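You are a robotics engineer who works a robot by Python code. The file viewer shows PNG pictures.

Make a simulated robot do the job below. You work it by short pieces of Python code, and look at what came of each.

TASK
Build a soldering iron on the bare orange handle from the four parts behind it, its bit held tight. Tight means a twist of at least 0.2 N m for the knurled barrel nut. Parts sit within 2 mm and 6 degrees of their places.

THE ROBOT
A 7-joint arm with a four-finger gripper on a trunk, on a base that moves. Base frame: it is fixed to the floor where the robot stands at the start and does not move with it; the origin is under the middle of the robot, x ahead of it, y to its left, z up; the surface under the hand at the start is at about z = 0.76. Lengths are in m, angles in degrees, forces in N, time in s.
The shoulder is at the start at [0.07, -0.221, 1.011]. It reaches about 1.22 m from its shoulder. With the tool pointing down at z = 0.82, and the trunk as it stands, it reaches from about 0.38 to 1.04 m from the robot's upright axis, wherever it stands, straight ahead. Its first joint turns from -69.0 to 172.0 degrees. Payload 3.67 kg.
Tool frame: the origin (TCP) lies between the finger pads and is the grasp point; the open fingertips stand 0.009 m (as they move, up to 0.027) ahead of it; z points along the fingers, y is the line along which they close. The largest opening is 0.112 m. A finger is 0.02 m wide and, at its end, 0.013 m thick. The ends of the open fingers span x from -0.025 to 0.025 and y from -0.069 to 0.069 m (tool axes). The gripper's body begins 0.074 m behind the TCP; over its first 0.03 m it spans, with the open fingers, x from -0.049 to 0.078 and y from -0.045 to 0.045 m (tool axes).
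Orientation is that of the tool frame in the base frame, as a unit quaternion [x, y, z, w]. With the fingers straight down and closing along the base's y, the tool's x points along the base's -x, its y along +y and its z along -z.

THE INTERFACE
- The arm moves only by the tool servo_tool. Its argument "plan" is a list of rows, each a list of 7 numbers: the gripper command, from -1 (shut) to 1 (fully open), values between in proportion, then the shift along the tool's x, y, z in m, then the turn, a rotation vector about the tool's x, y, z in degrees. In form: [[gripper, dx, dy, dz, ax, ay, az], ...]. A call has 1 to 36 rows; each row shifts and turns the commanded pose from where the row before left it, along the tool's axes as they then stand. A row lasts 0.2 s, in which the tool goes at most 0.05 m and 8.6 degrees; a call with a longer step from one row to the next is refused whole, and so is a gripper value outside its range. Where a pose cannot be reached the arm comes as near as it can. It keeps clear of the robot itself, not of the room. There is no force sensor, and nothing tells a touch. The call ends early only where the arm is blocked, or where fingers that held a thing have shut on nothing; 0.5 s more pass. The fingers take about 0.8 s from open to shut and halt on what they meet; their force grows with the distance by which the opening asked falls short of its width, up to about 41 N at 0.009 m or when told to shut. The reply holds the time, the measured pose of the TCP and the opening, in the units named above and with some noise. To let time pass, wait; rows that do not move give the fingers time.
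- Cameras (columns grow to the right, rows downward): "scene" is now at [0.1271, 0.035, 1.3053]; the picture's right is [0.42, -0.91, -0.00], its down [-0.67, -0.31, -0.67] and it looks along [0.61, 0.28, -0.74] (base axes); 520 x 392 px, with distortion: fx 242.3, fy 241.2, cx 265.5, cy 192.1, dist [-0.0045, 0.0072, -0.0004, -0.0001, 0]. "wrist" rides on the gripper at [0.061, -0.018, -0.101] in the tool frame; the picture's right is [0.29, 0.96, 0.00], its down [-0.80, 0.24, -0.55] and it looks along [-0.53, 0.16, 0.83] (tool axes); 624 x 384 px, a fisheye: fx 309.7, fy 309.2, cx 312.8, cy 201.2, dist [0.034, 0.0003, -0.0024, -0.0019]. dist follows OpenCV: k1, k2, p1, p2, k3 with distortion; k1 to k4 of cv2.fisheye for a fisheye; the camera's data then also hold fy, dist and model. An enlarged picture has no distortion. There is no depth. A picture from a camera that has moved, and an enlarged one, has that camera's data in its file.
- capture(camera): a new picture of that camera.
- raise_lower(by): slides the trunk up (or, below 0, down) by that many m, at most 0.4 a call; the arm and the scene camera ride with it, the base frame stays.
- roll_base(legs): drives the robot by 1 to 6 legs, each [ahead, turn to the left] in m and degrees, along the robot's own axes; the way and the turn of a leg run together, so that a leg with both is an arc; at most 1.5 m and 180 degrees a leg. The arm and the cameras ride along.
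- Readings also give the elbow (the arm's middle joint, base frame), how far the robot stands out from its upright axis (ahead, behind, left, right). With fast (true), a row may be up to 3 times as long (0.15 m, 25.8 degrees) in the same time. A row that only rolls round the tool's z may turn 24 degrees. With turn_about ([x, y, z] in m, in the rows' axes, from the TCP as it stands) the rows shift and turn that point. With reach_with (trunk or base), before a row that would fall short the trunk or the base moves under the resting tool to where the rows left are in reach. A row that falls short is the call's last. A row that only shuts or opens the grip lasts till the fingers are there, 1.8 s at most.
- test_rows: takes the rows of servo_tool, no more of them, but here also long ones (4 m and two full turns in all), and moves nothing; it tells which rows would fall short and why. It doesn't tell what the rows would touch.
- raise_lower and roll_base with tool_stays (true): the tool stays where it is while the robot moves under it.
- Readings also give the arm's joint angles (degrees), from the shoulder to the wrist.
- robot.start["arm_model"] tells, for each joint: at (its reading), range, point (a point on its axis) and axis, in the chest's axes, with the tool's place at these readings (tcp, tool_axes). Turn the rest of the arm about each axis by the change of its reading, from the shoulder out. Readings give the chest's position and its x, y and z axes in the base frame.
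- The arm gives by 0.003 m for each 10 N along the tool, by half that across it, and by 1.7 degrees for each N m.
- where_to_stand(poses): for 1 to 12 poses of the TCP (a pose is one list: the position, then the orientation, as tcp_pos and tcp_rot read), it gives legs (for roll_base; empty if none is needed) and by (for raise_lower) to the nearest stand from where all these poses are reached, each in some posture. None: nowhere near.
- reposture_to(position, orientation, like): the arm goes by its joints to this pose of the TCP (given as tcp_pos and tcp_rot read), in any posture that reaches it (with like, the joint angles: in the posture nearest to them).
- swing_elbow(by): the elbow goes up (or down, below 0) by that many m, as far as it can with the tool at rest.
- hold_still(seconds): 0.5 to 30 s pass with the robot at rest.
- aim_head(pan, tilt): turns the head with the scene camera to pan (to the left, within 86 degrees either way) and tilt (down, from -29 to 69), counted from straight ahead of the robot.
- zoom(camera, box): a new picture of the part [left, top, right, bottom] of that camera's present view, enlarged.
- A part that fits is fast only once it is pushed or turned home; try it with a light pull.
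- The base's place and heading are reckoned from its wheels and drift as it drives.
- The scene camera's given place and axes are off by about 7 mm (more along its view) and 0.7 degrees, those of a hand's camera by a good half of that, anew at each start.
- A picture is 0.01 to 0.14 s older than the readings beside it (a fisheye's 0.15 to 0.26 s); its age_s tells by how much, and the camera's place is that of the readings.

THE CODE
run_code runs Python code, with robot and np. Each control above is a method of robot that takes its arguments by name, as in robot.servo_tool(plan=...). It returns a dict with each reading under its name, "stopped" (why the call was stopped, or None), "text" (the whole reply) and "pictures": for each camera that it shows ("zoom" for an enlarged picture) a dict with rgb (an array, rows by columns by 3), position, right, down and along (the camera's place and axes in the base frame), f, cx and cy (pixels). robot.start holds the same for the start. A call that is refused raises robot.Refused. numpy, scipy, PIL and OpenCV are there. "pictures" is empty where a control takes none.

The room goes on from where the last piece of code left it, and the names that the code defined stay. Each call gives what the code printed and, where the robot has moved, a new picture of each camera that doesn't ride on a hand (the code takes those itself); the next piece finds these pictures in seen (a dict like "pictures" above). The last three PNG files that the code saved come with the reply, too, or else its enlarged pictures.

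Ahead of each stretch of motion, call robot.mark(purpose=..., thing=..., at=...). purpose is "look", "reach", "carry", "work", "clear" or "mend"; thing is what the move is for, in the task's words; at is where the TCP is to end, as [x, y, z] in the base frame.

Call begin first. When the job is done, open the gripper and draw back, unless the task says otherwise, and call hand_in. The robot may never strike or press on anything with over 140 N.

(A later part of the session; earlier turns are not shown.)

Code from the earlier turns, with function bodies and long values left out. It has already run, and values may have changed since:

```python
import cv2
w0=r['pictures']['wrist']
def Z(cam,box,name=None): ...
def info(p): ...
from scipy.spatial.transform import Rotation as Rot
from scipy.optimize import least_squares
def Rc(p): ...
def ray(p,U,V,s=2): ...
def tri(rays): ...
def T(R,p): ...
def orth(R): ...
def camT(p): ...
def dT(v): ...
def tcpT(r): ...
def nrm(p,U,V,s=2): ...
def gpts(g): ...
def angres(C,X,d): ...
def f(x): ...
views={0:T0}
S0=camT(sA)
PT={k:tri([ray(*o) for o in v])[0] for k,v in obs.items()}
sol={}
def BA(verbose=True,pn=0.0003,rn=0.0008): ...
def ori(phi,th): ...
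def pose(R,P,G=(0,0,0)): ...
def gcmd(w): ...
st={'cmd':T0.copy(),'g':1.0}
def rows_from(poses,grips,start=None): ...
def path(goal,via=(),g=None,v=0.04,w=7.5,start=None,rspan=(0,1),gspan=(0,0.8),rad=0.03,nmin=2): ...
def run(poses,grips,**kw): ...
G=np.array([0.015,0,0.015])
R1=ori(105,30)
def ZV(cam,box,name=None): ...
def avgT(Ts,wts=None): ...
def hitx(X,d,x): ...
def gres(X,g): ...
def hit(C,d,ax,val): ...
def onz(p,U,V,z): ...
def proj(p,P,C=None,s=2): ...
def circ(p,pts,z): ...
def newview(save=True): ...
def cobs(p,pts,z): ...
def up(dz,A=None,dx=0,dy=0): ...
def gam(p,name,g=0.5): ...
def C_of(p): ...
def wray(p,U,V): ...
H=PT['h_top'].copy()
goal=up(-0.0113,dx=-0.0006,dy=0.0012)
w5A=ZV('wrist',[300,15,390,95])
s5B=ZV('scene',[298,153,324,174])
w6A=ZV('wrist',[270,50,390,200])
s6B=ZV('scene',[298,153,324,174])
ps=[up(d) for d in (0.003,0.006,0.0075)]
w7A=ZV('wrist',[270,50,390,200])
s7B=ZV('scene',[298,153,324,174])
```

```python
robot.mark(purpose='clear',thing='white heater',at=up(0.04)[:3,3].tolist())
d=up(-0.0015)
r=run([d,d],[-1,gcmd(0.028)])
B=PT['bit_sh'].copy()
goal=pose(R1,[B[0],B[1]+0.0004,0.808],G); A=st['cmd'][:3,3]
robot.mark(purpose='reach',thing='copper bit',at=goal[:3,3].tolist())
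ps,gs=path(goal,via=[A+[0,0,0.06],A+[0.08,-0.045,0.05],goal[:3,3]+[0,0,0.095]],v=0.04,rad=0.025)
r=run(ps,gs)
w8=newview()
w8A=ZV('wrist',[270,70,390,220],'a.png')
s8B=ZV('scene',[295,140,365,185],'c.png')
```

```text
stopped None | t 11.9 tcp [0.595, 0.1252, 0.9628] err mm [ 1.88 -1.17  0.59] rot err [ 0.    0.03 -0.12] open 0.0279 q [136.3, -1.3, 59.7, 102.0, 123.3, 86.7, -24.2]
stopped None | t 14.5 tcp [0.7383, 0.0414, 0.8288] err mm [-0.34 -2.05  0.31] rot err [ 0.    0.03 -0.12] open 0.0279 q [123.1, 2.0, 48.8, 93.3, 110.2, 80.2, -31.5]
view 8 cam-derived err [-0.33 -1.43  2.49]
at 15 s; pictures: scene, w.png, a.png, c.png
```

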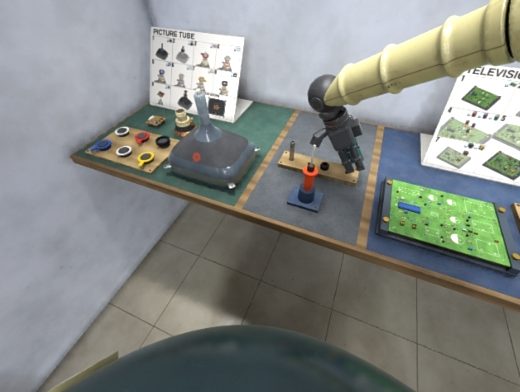

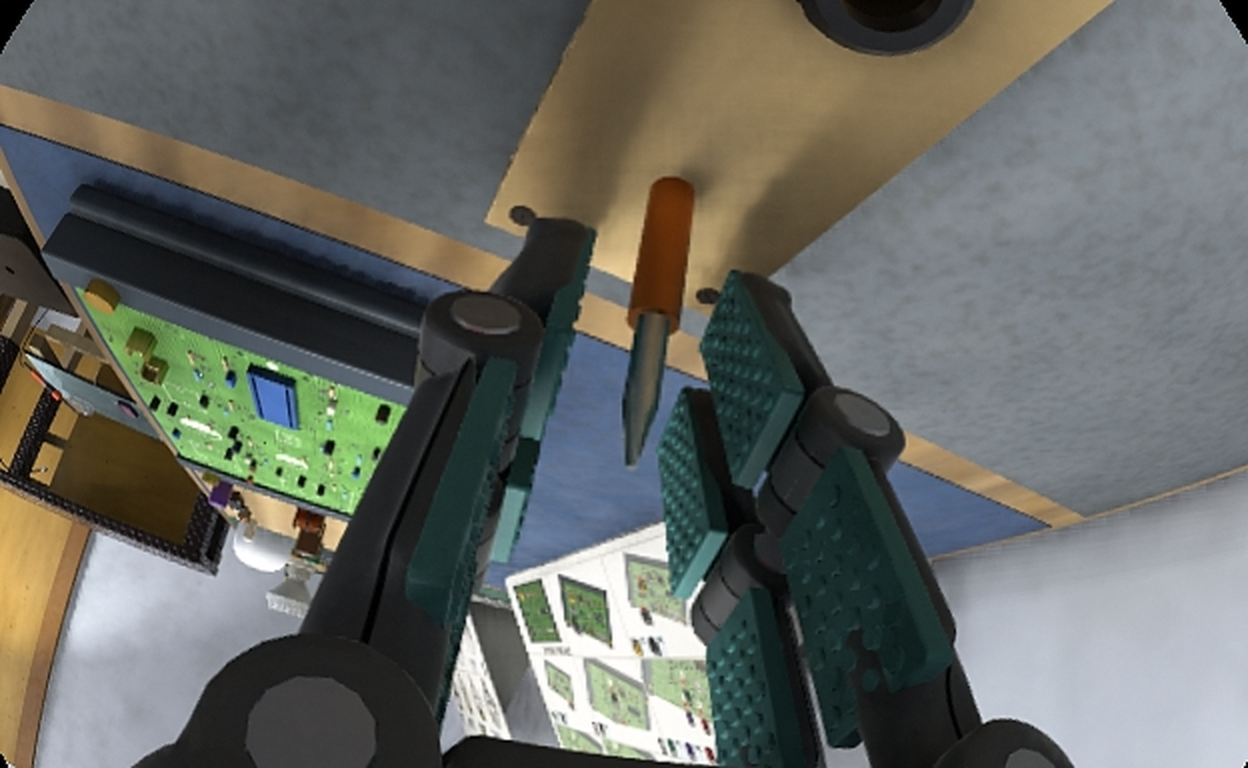

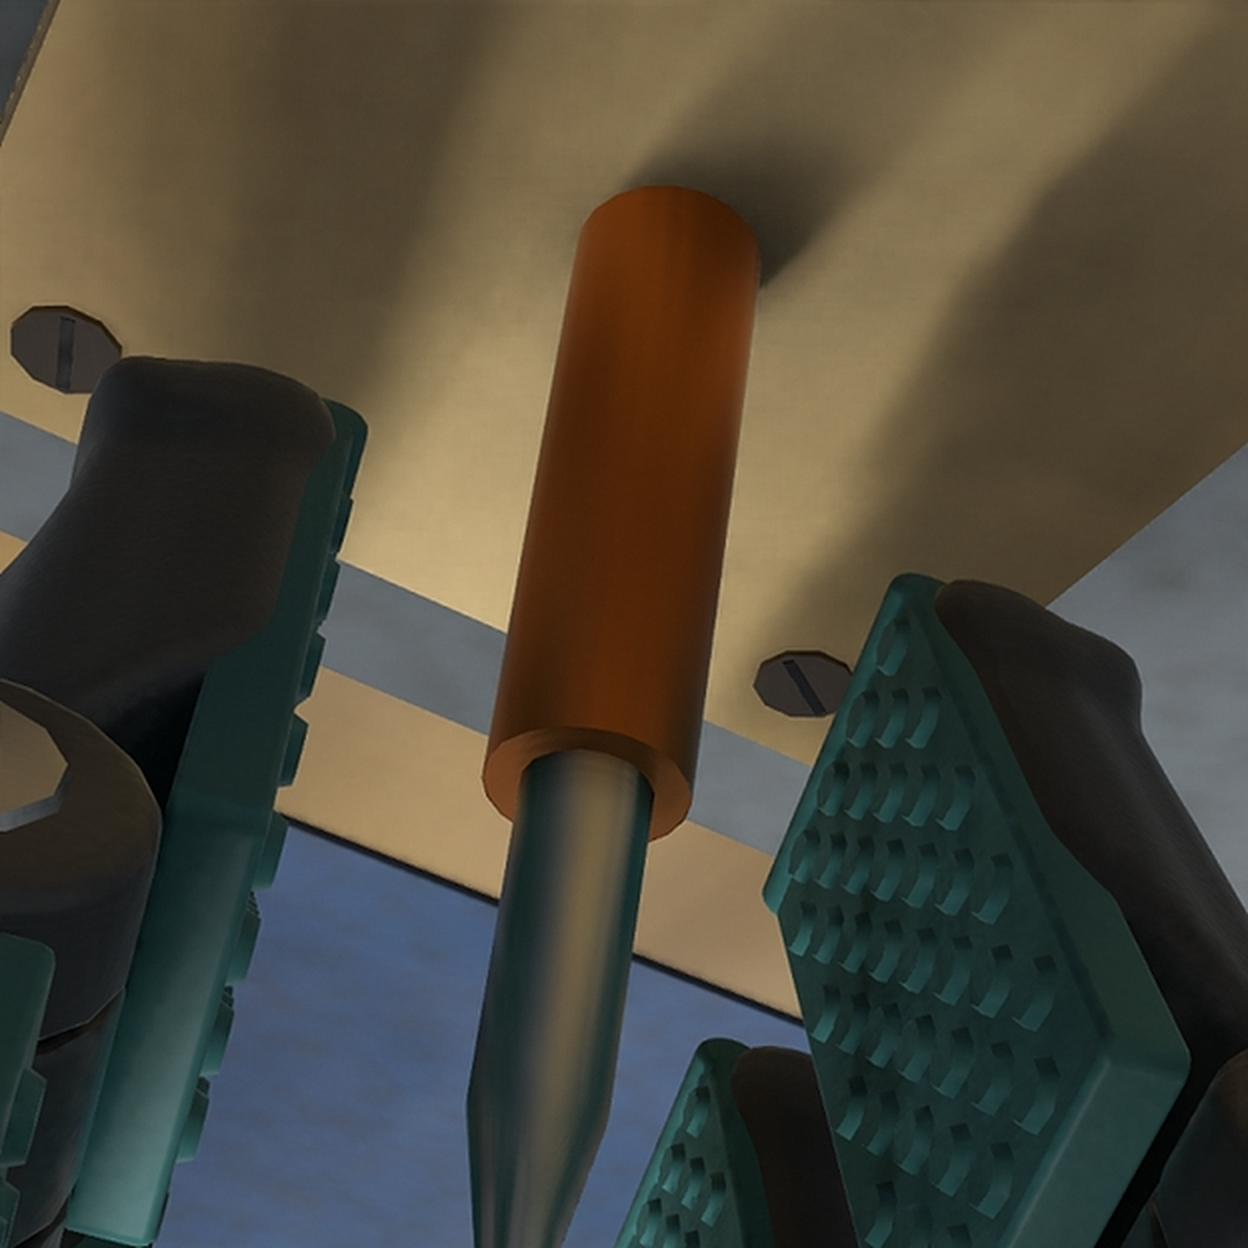

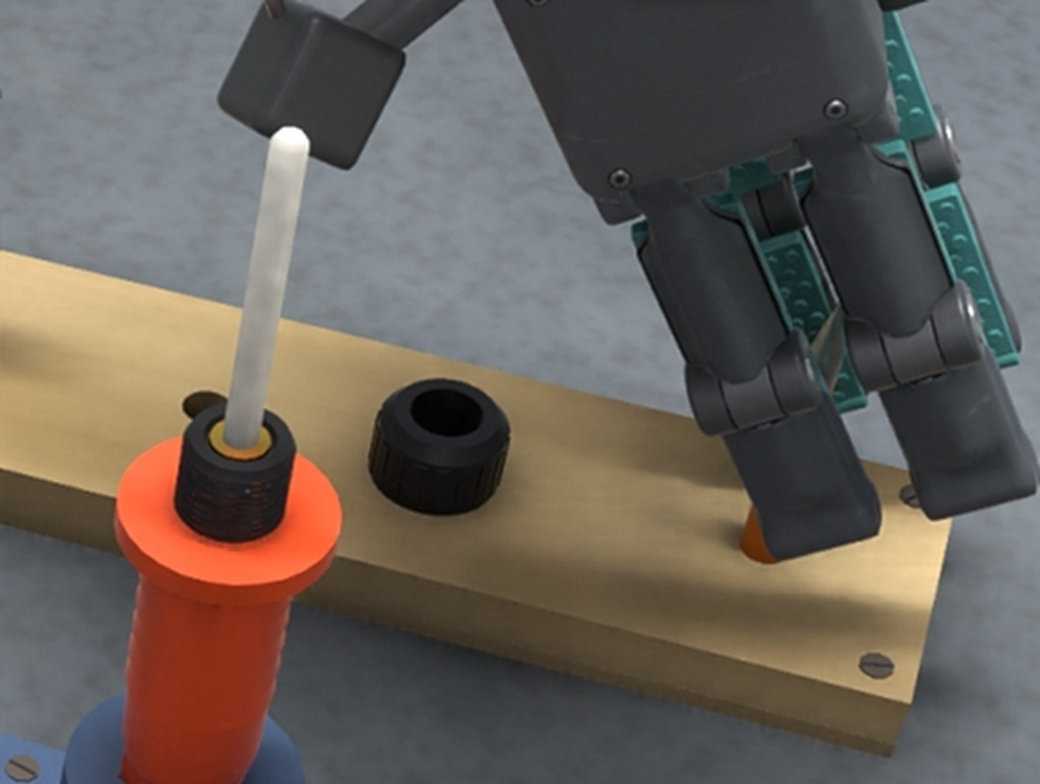

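```python
def locate(ob,pn=0.001,rn=0.002):
    v=st['view']; V0=views[v]
    def f(x):
        C=V0@dT(x)@sol['X']
        return np.r_[np.concatenate([angres(C,P,nrm(*o))/0.0006 for P,o in ob]),x[:3]/pn,x[3:]/rn]
    s=least_squares(f,np.zeros(6),x_scale=0.001); V=V0@dT(s.x); sol['V'][v]=V
    print('locate cost',round(s.cost,1),'actual-cmd mm',np.round(1000*(V[:3,3]-st['cmd'][:3,3]),2),np.round(np.degrees(Rot.from_matrix(V[:3,:3]@st['cmd'][:3,:3].T).as_rotvec()),2)); return V
sh=cobs(w8A,[(483,775),(692,800),(575,727),(650,840),(511,820)],0.8136)
bb=cobs(w8A,[(583,225),(760,250),(665,185),(615,196),(730,207)],0.7776)
V=locate([(PT['scr_nr'],(w8A,66,351)),(PT['scr_fr'],(w8A,804,685)),(B,sh),(np.r_[B[:2],0.7776],bb)])
for P in (B,np.r_[B[:2],0.7776]): print(np.linalg.inv(V)@np.r_[P,1])
```

```text
circle [0.7366 0.0496] 10.08
circle [0.7368 0.0492] 10.3
locate cost 1.5 actual-cmd mm [-0.28 -1.16  1.85] [-0.    0.02 -0.15]
[0.0137 0.0005 0.0114 1.    ]
[0.0317 0.0005 0.0426 1.    ]
at 15 s; pictures: none, as the robot has not moved
```

```python
d=st['cmd']@dT(np.array([0,0.0005,0,0,0,0]))
r=run([d,d],[gcmd(0.02),-1])
w9=newview(False); w9A=ZV('wrist',[270,70,390,220],'b.png')
assert 0.008<r['opening']<0.012
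Gb=np.array([0.0317,0,0.0426])
goal=pose(R1,H+[-0.0006,0.0012,0.0625+0.014],Gb); A=st['cmd'][:3,3]
robot.mark(purpose='carry',thing='copper bit',at=pose(R1,H+[0,0,0.0325],Gb)[:3,3].tolist())
pre=[up(0.006),up(0.018)]
ps,gs=path(goal,via=[A+[0,0,0.09],goal[:3,3]+[0.06,-0.035,0.03],goal[:3,3]+[0,0,0.022]],start=pre[-1],v=0.04)
r=run(pre+ps,[-1]*2+gs)
w10=newview(False)
w10A=ZV('wrist',[295,0,395,125],'a.png')
s10A=ZV('scene',[292,132,342,176],'c.png')
```

```text
stopped None | t 15.5 tcp [0.7385, 0.0411, 0.8285] err mm [-0.62 -2.48  0.01] rot err [ 0.    0.03 -0.12] open 0.0101 q [123.1, 2.0, 48.8, 93.3, 110.1, 80.1, -31.5]
view 9 cam-derived err [-0.59 -1.9   2.21]
stopped None | t 18.4 tcp [0.5951, 0.1262, 1.0257] err mm [ 1.62 -0.77  0.64] rot err [ 0.    0.03 -0.12] open 0.0098 q [139.6, 0.0, 61.8, 99.2, 126.0, 91.1, -27.8]
view 10 cam-derived err [-0.04 -0.64  1.58]
at 18 s; pictures: scene, b.png, a.png, c.png
```

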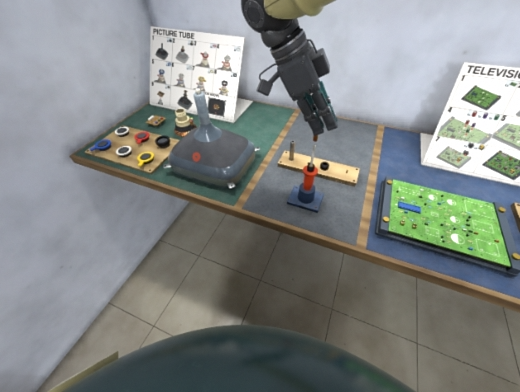

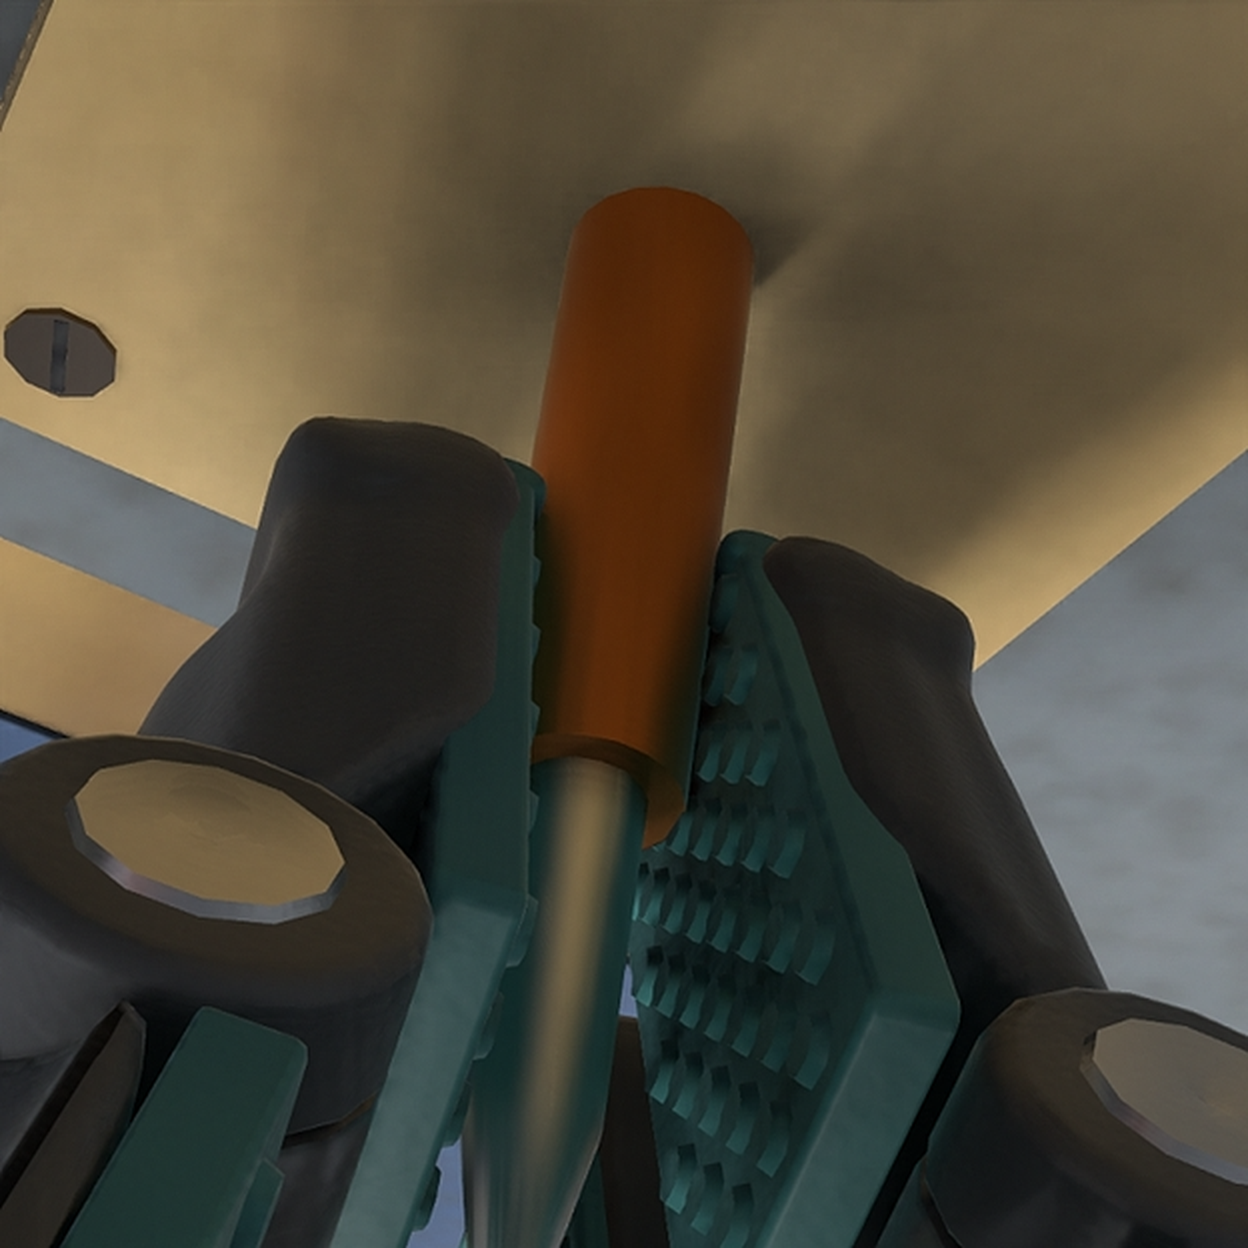

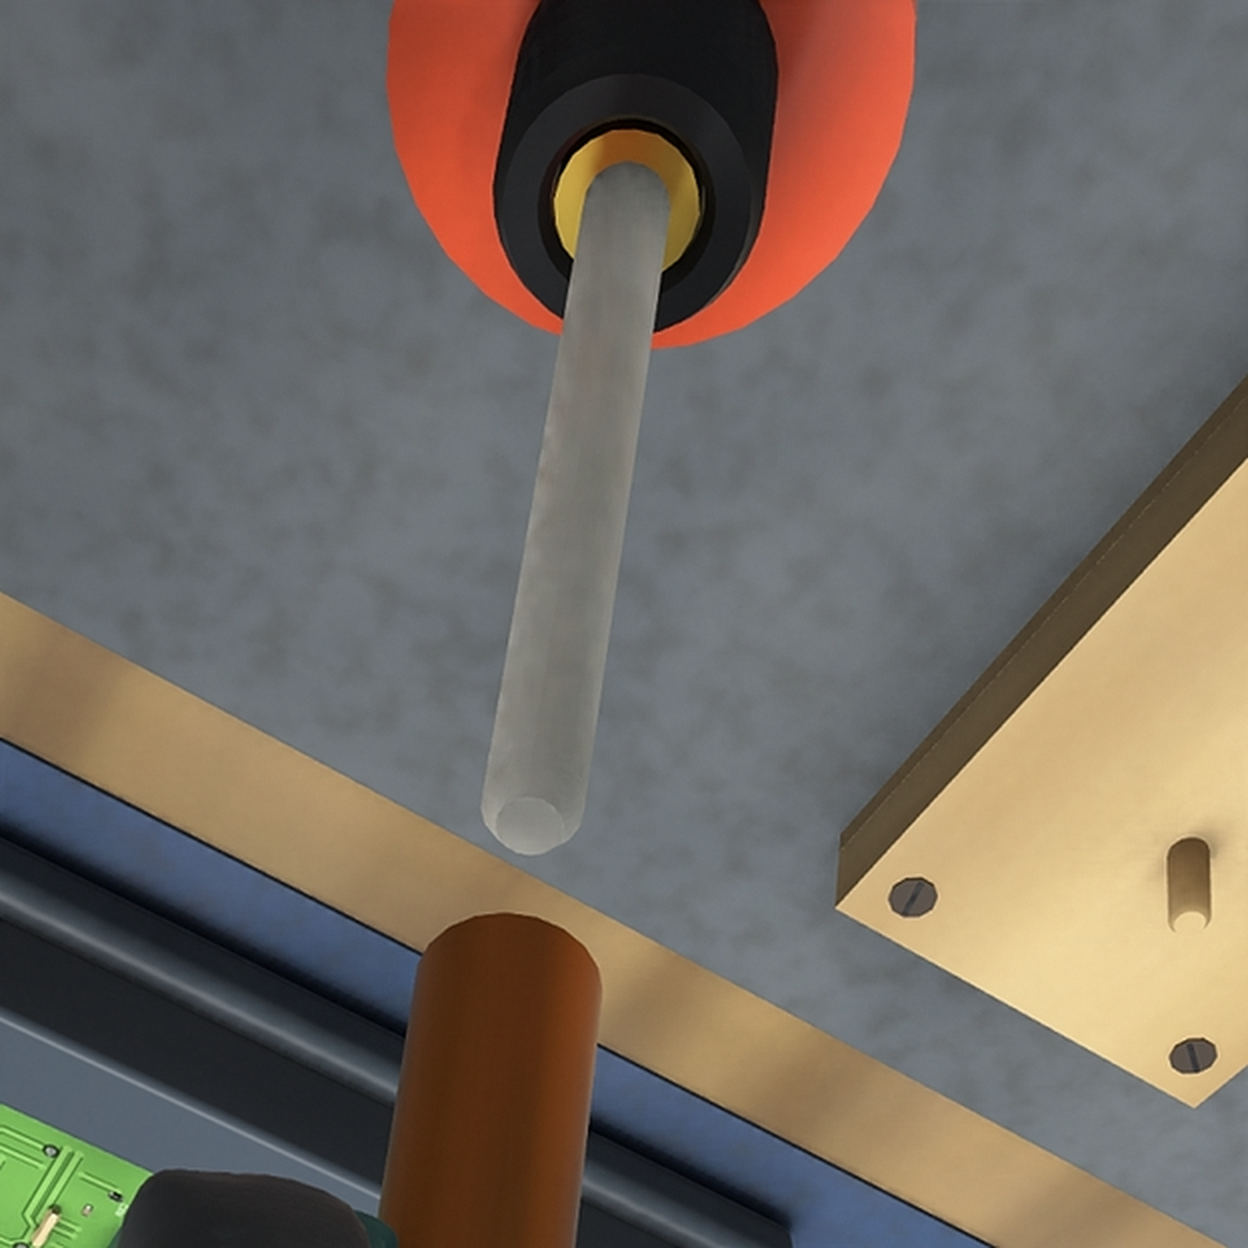

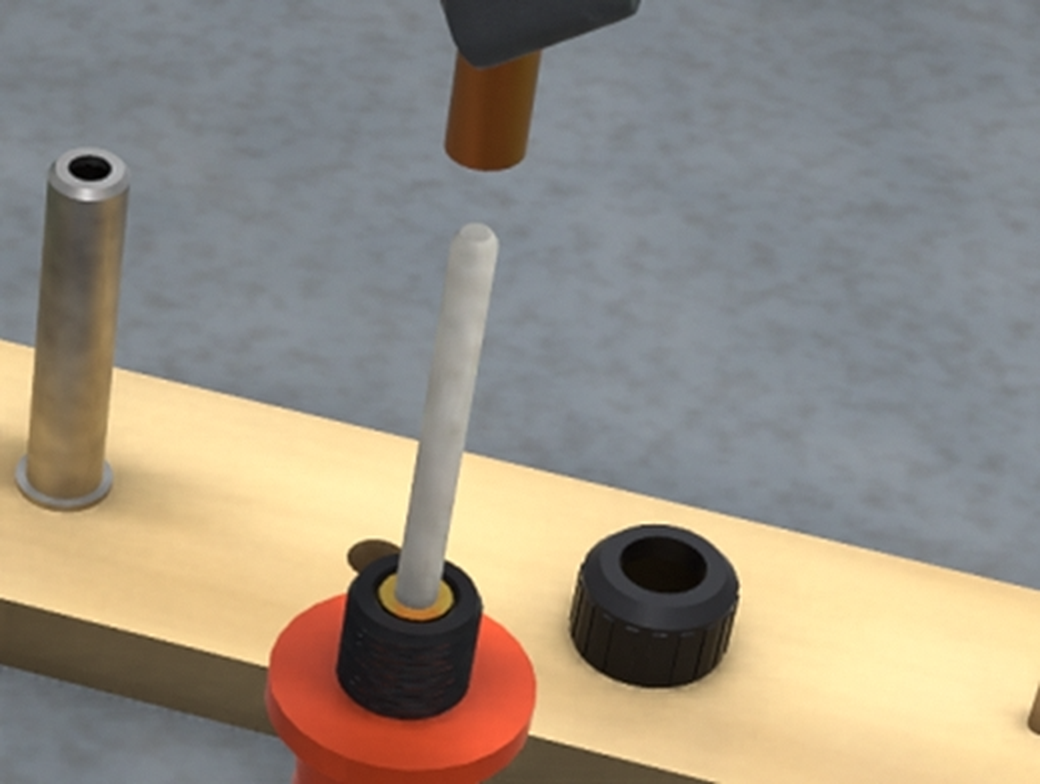

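```python
col=cobs(w10A,[(553,205),(700,200),(630,129),(664,269)],H[2])
V=locate([(PT['scr_nr'],(w10A,913,897)),(PT['scr_fr'],(w10A,1193,1056)),(PT['c_nr'],(w10A,835,907)),(PT['c_fr'],(w10A,1196,1108)),(H,col)])
off=np.mean([np.array([90,168])-proj(s10A,PT['barrel_top'])[0],np.array([664,564])-proj(s10A,PT['nut_top'])[0]],axis=0); print(off)
def tr2(s,us,wo): return tri([wray(s,*(np.array(us)-off)),wray(*wo)])
a=tr2(s10A,(416,595),col); b=tr2(s10A,(475,233),(w10A,529,826)); c=tr2(s10A,(485,145),cobs(w10A,[(420,965),(602,990),(507,912),(455,922),(570,932)],0.9733))
print(a,b,c,sep='\n'); print((V@np.r_[Gb,1])[:3])
```

```text
circle [0.5918 0.1323] 10.11
locate cost 1.0 actual-cmd mm [ 1.18 -0.91  0.76] [-0.05 -0.02 -0.17]
[-0.4632 -1.1393]
circle [0.5921 0.1334] 10.1
(array([0.5926, 0.1315, 0.8954]), [np.float64(0.02), np.float64(0.02)])
(array([0.5926, 0.1316, 0.9582]), [np.float64(0.07), np.float64(0.07)])
(array([0.5927, 0.1322, 0.9718]), [np.float64(0.02), np.float64(0.02)])
[0.5931 0.132  0.9731]
at 18 s; pictures: none, as the robot has not moved
```

```python
goal=up(-0.012,dx=-0.0002,dy=-0.0007)
r=run(*path(goal,v=0.008))
w11=newview(False)
w11A=ZV('wrist',[295,0,395,125],'a.png')
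s11A=ZV('scene',[292,132,342,176],'c.png')
```

```text
stopped None | t 19.1 tcp [0.5945, 0.125, 1.0131] err mm [ 1.22 -1.27  0.04] rot err [ 0.    0.03 -0.12] open 0.0098 q [139.1, -0.2, 61.4, 100.0, 125.5, 90.2, -27.0]
view 11 cam-derived err [-0.11 -1.88  0.67]
at 19 s; pictures: scene, a.png, c.png
```

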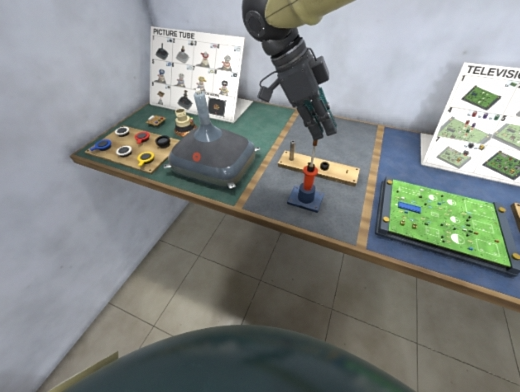

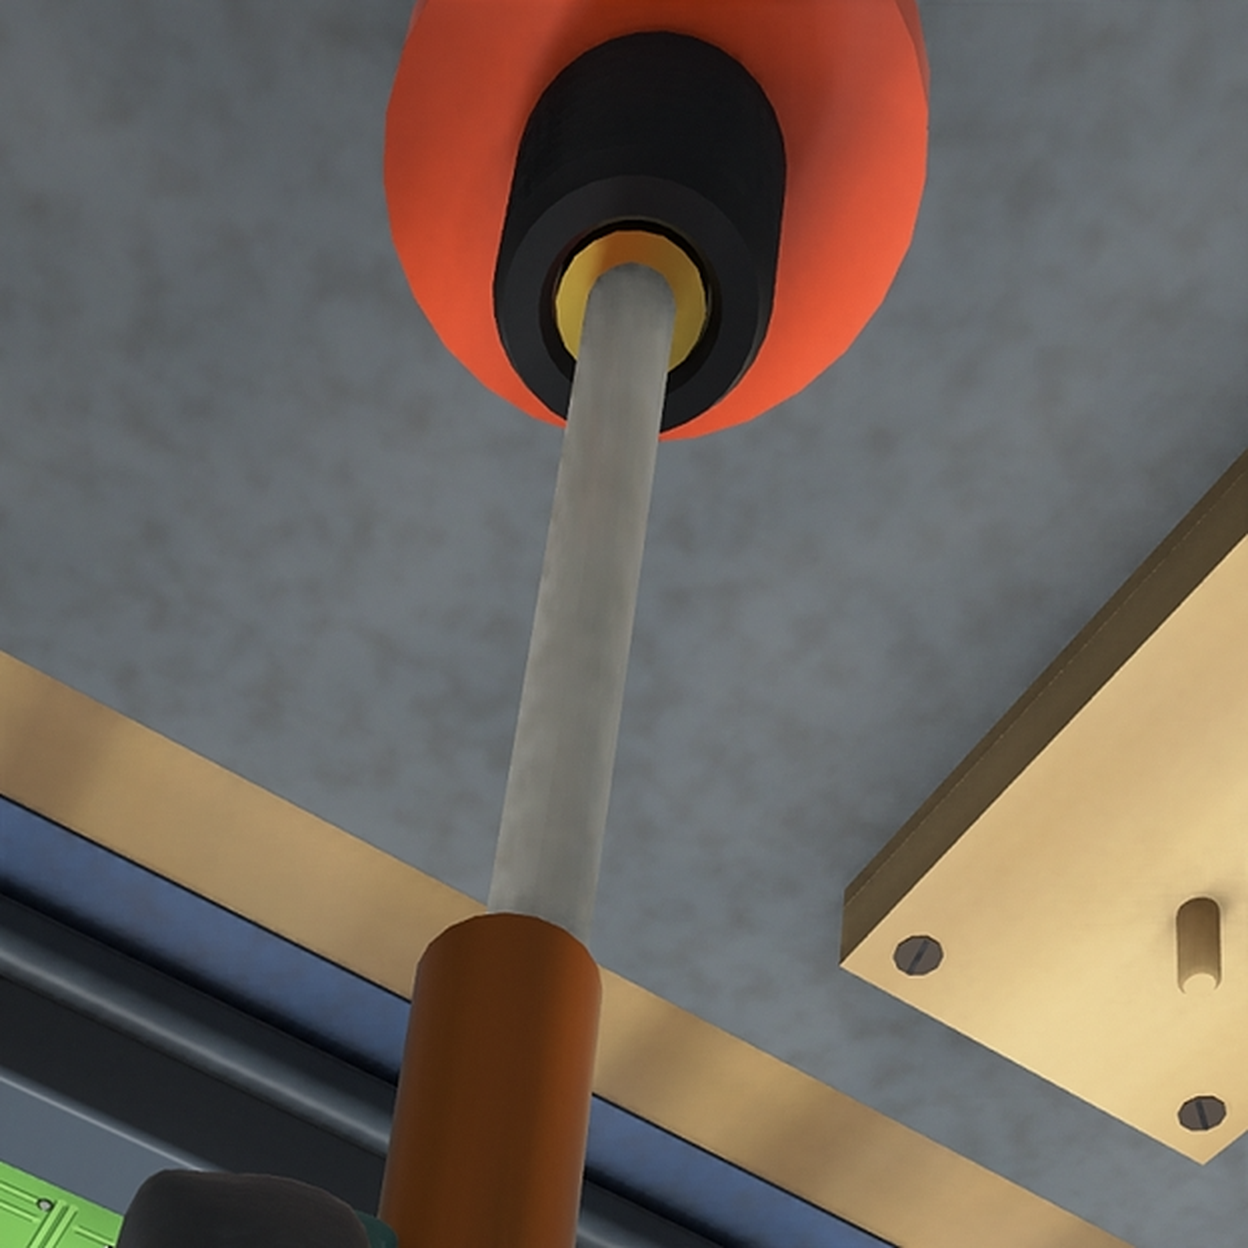

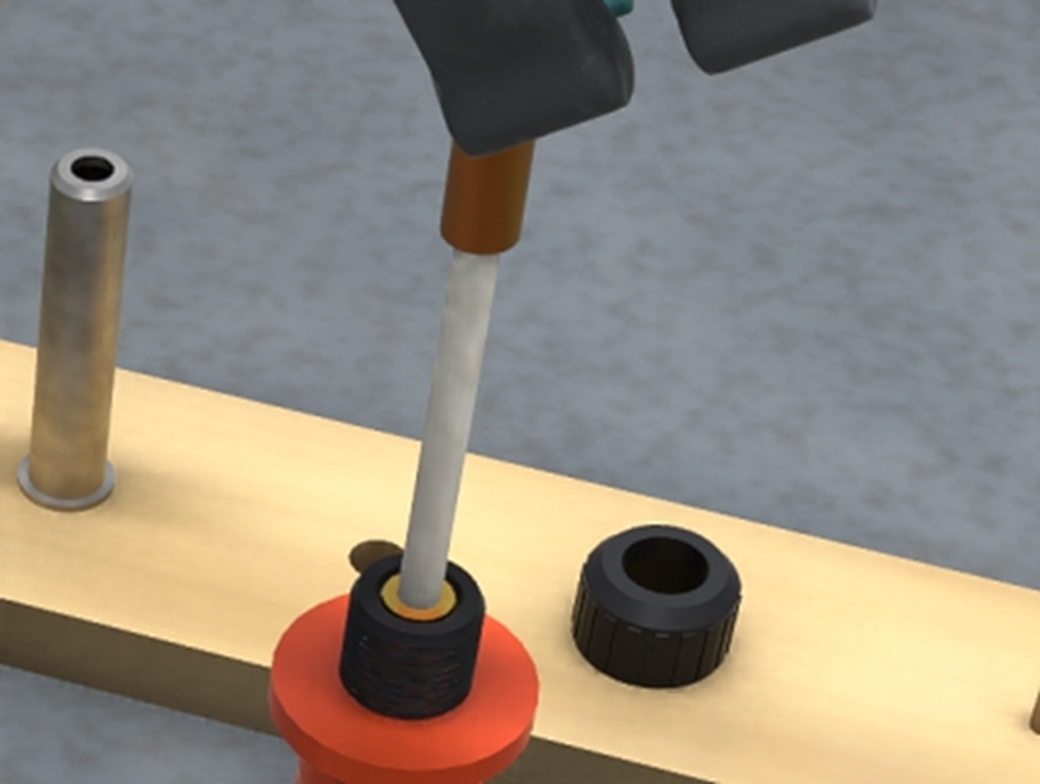

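```python
base11=st['cmd'].copy()
def zerr(): return 1000*(st['meas'][2,3]-st['cmd'][2,3])
ps=[up(-d,base11,dx=0.001,dy=0.0003) for d in (0.0003,0.003,0.007)]
r=run(ps,[-1]*len(ps))
if zerr()<2.2:
    ps=[up(-d,base11,dx=0.001,dy=0.0003) for d in (0.012,0.018,0.024,0.028,0.031)]
    r=run(ps,[-1]*len(ps))
w12=newview(False)
w12A=ZV('wrist',[280,30,400,180],'a.png')
s12A=ZV('scene',[292,132,342,176],'c.png')
```

```text
stopped None | t 20.2 tcp [0.5949, 0.126, 1.005] err mm [ 0.62 -0.57 -1.06] rot err [ 0.    0.03 -0.12] open 0.0098 q [138.6, -0.4, 61.1, 100.1, 125.2, 89.7, -26.7]
stopped None | t 21.6 tcp [0.5955, 0.1263, 0.9821] err mm [ 1.22 -0.27  0.04] rot err [ 0.    0.03 -0.12] open 0.0098 q [137.4, -0.9, 60.3, 101.0, 124.2, 88.1, -25.5]
view 12 cam-derived err [-0.15 -1.63 -0.18]
at 22 s; pictures: scene, a.png, c.png
```

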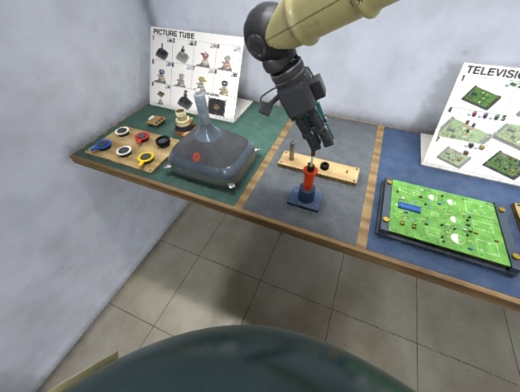

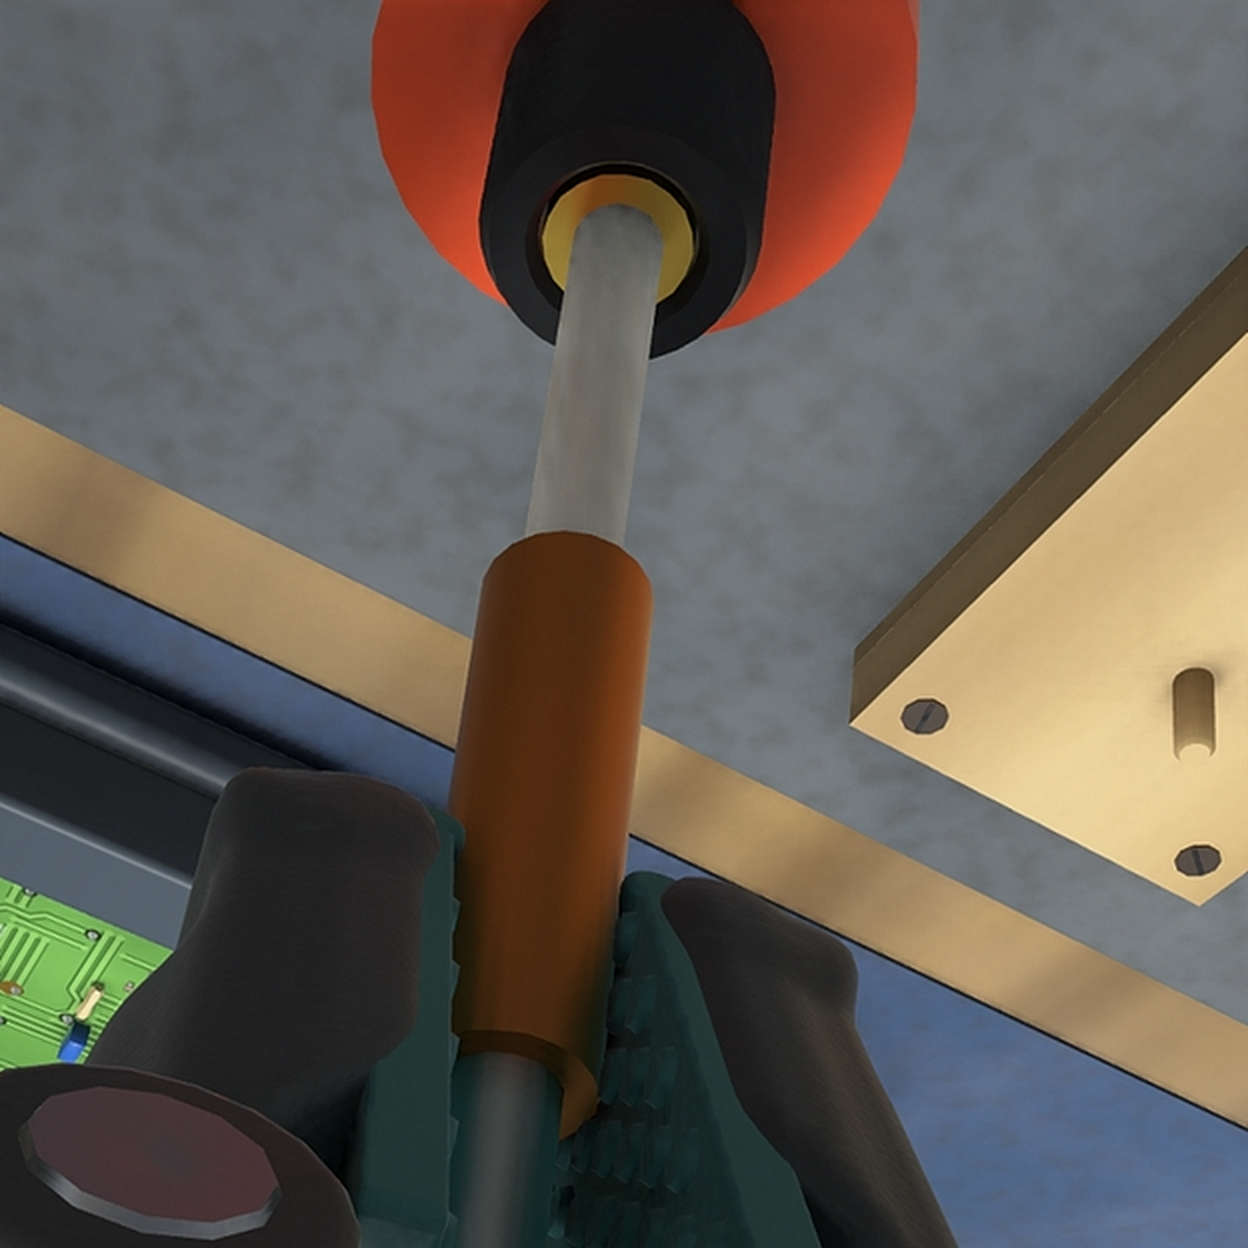

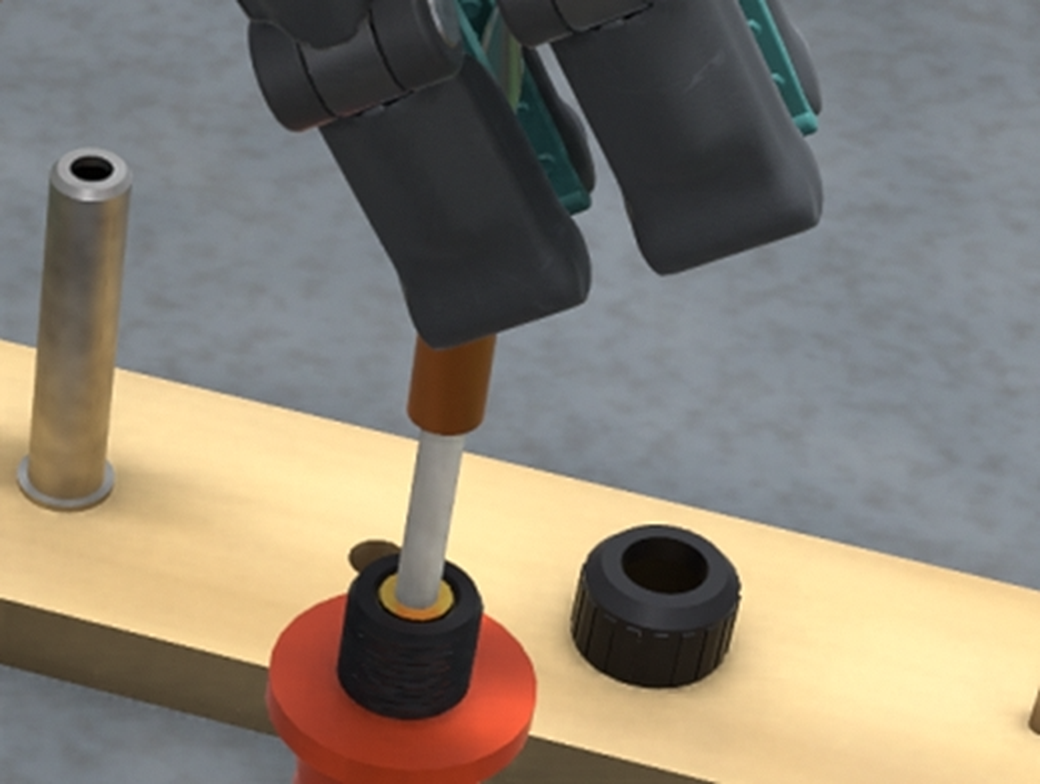

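```python
ps=[up(-d) for d in (0.002,0.004)]
robot.mark(purpose='work',thing='copper bit',at=ps[-1][:3,3].tolist())
r=run(ps,[-1]*len(ps))
w13=newview(False)
w13A=ZV('wrist',[280,30,400,180],'a.png')
s13A=ZV('scene',[292,132,342,176],'c.png')
```

```text
stopped None | t 22.4 tcp [0.5939, 0.1262, 0.9811] err mm [-0.38 -0.37  3.04] rot err [ 0.09 -0.03 -0.1 ] open 0.0098 q [137.3, -1.0, 60.4, 101.2, 124.1, 87.9, -25.2]
view 13 cam-derived err [-0.54 -0.71  5.4 ]
at 22 s; pictures: scene, a.png, c.png
```

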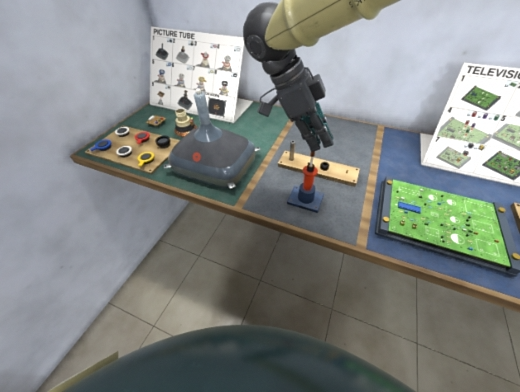

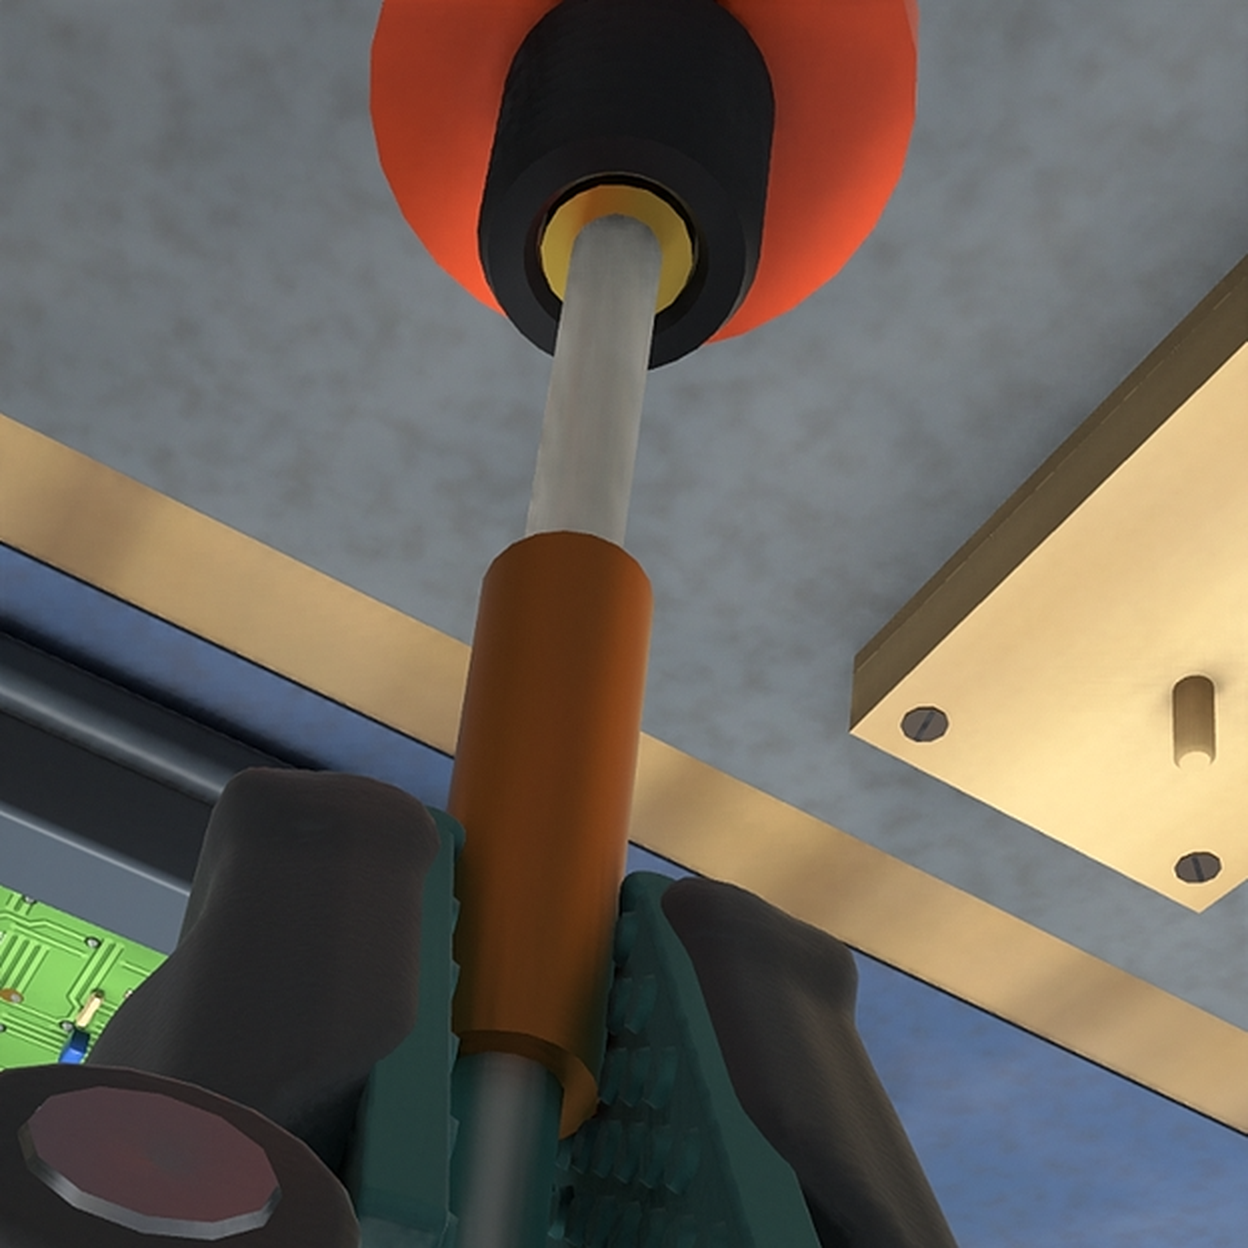

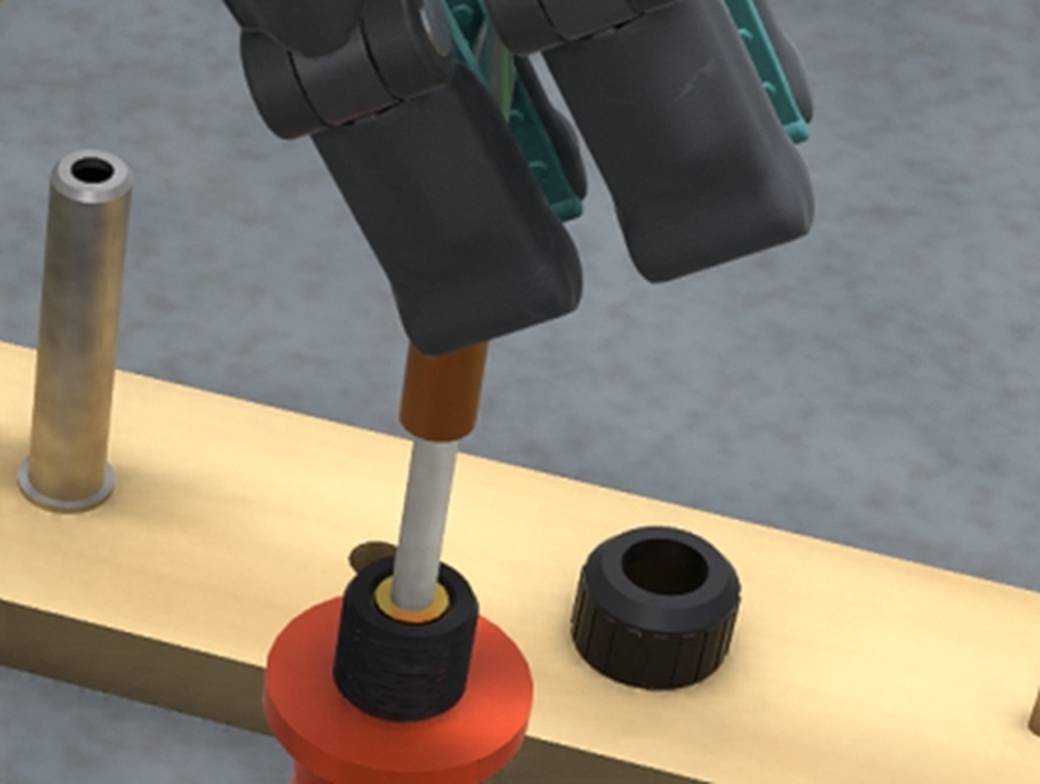

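```python
def fray(p,u,v,V):
    K=np.array([[p['f'],0,p['cx']],[0,p['fy'],p['cy']],[0,0,1]])
    if p['model']=='fisheye': q=cv2.fisheye.undistortPoints(np.array([[[u,v]]],float),K,np.array(p['dist']))[0,0]; C=V@sol['X']
    else: q=cv2.undistortPoints(np.array([[[u,v]]],float),K,np.array(p['dist']))[0,0]; C=S0@sol['S']
    d=C[:3,:3]@np.r_[q,1]; return C[:3,3],d/np.linalg.norm(d)
sc0=robot.start['pictures']['scene']
print('neck top',tri([fray(sc0,200,91,None),fray(w0,621,222,sol['V'][0])]))
print('lug',tri([fray(sc0,257,150,None),fray(w0,437,168,sol['V'][0])]))
print('lug',tri([fray(sc0,231,185,None),fray(w0,488,49,sol['V'][0])]))
```

```text
neck top (array([0.618 , 0.454 , 1.0124]), [np.float64(1.92), np.float64(1.92)])
lug (array([0.7175, 0.3506, 0.7842]), [np.float64(0.61), np.float64(0.61)])
lug (array([0.5306, 0.3397, 0.7922]), [np.float64(1.54), np.float64(1.54)])
at 22 s; pictures: none, as the robot has not moved
```

```python
robot.mark(purpose='clear',thing='copper bit',at=up(0.07)[:3,3].tolist())
d=up(0.0025)
r=run([d,d],[-1,gcmd(0.034)])
Bt=PT['barrel_top'].copy()
goal=pose(R1,[Bt[0]+0.0002,Bt[1]+0.0005,0.830],G); A=st['cmd'][:3,3]
robot.mark(purpose='reach',thing='steel barrel',at=goal[:3,3].tolist())
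ps,gs=path(goal,via=[A+[0,0,0.08],A+[0.08,0.05,0.06],goal[:3,3]+[0,0,0.08]],v=0.04,rad=0.025)
r=run(ps,gs)
w14=newview()
w14A=ZV('wrist',[270,50,395,220],'a.png')
s14A=ZV('scene',[280,125,345,180],'c.png')
```

```text
stopped None | t 23.1 tcp [0.5936, 0.1264, 0.9798] err mm [-0.68 -0.17 -0.76] rot err [ 0.09 -0.03 -0.1 ] open 0.0339 q [137.3, -0.9, 60.3, 101.3, 124.1, 87.8, -25.1]
stopped None | t 25.9 tcp [0.7321, 0.2214, 0.8505] err mm [ 1.98 -2.56  0.01] rot err [ 0.16  0.05 -0.12] open 0.0339 q [120.4, -14.4, 53.2, 74.8, 118.0, 86.8, -32.8]
view 14 cam-derived err [ 1.11 -2.19 -0.25]
at 26 s; pictures: scene, w.png, a.png, c.png
```

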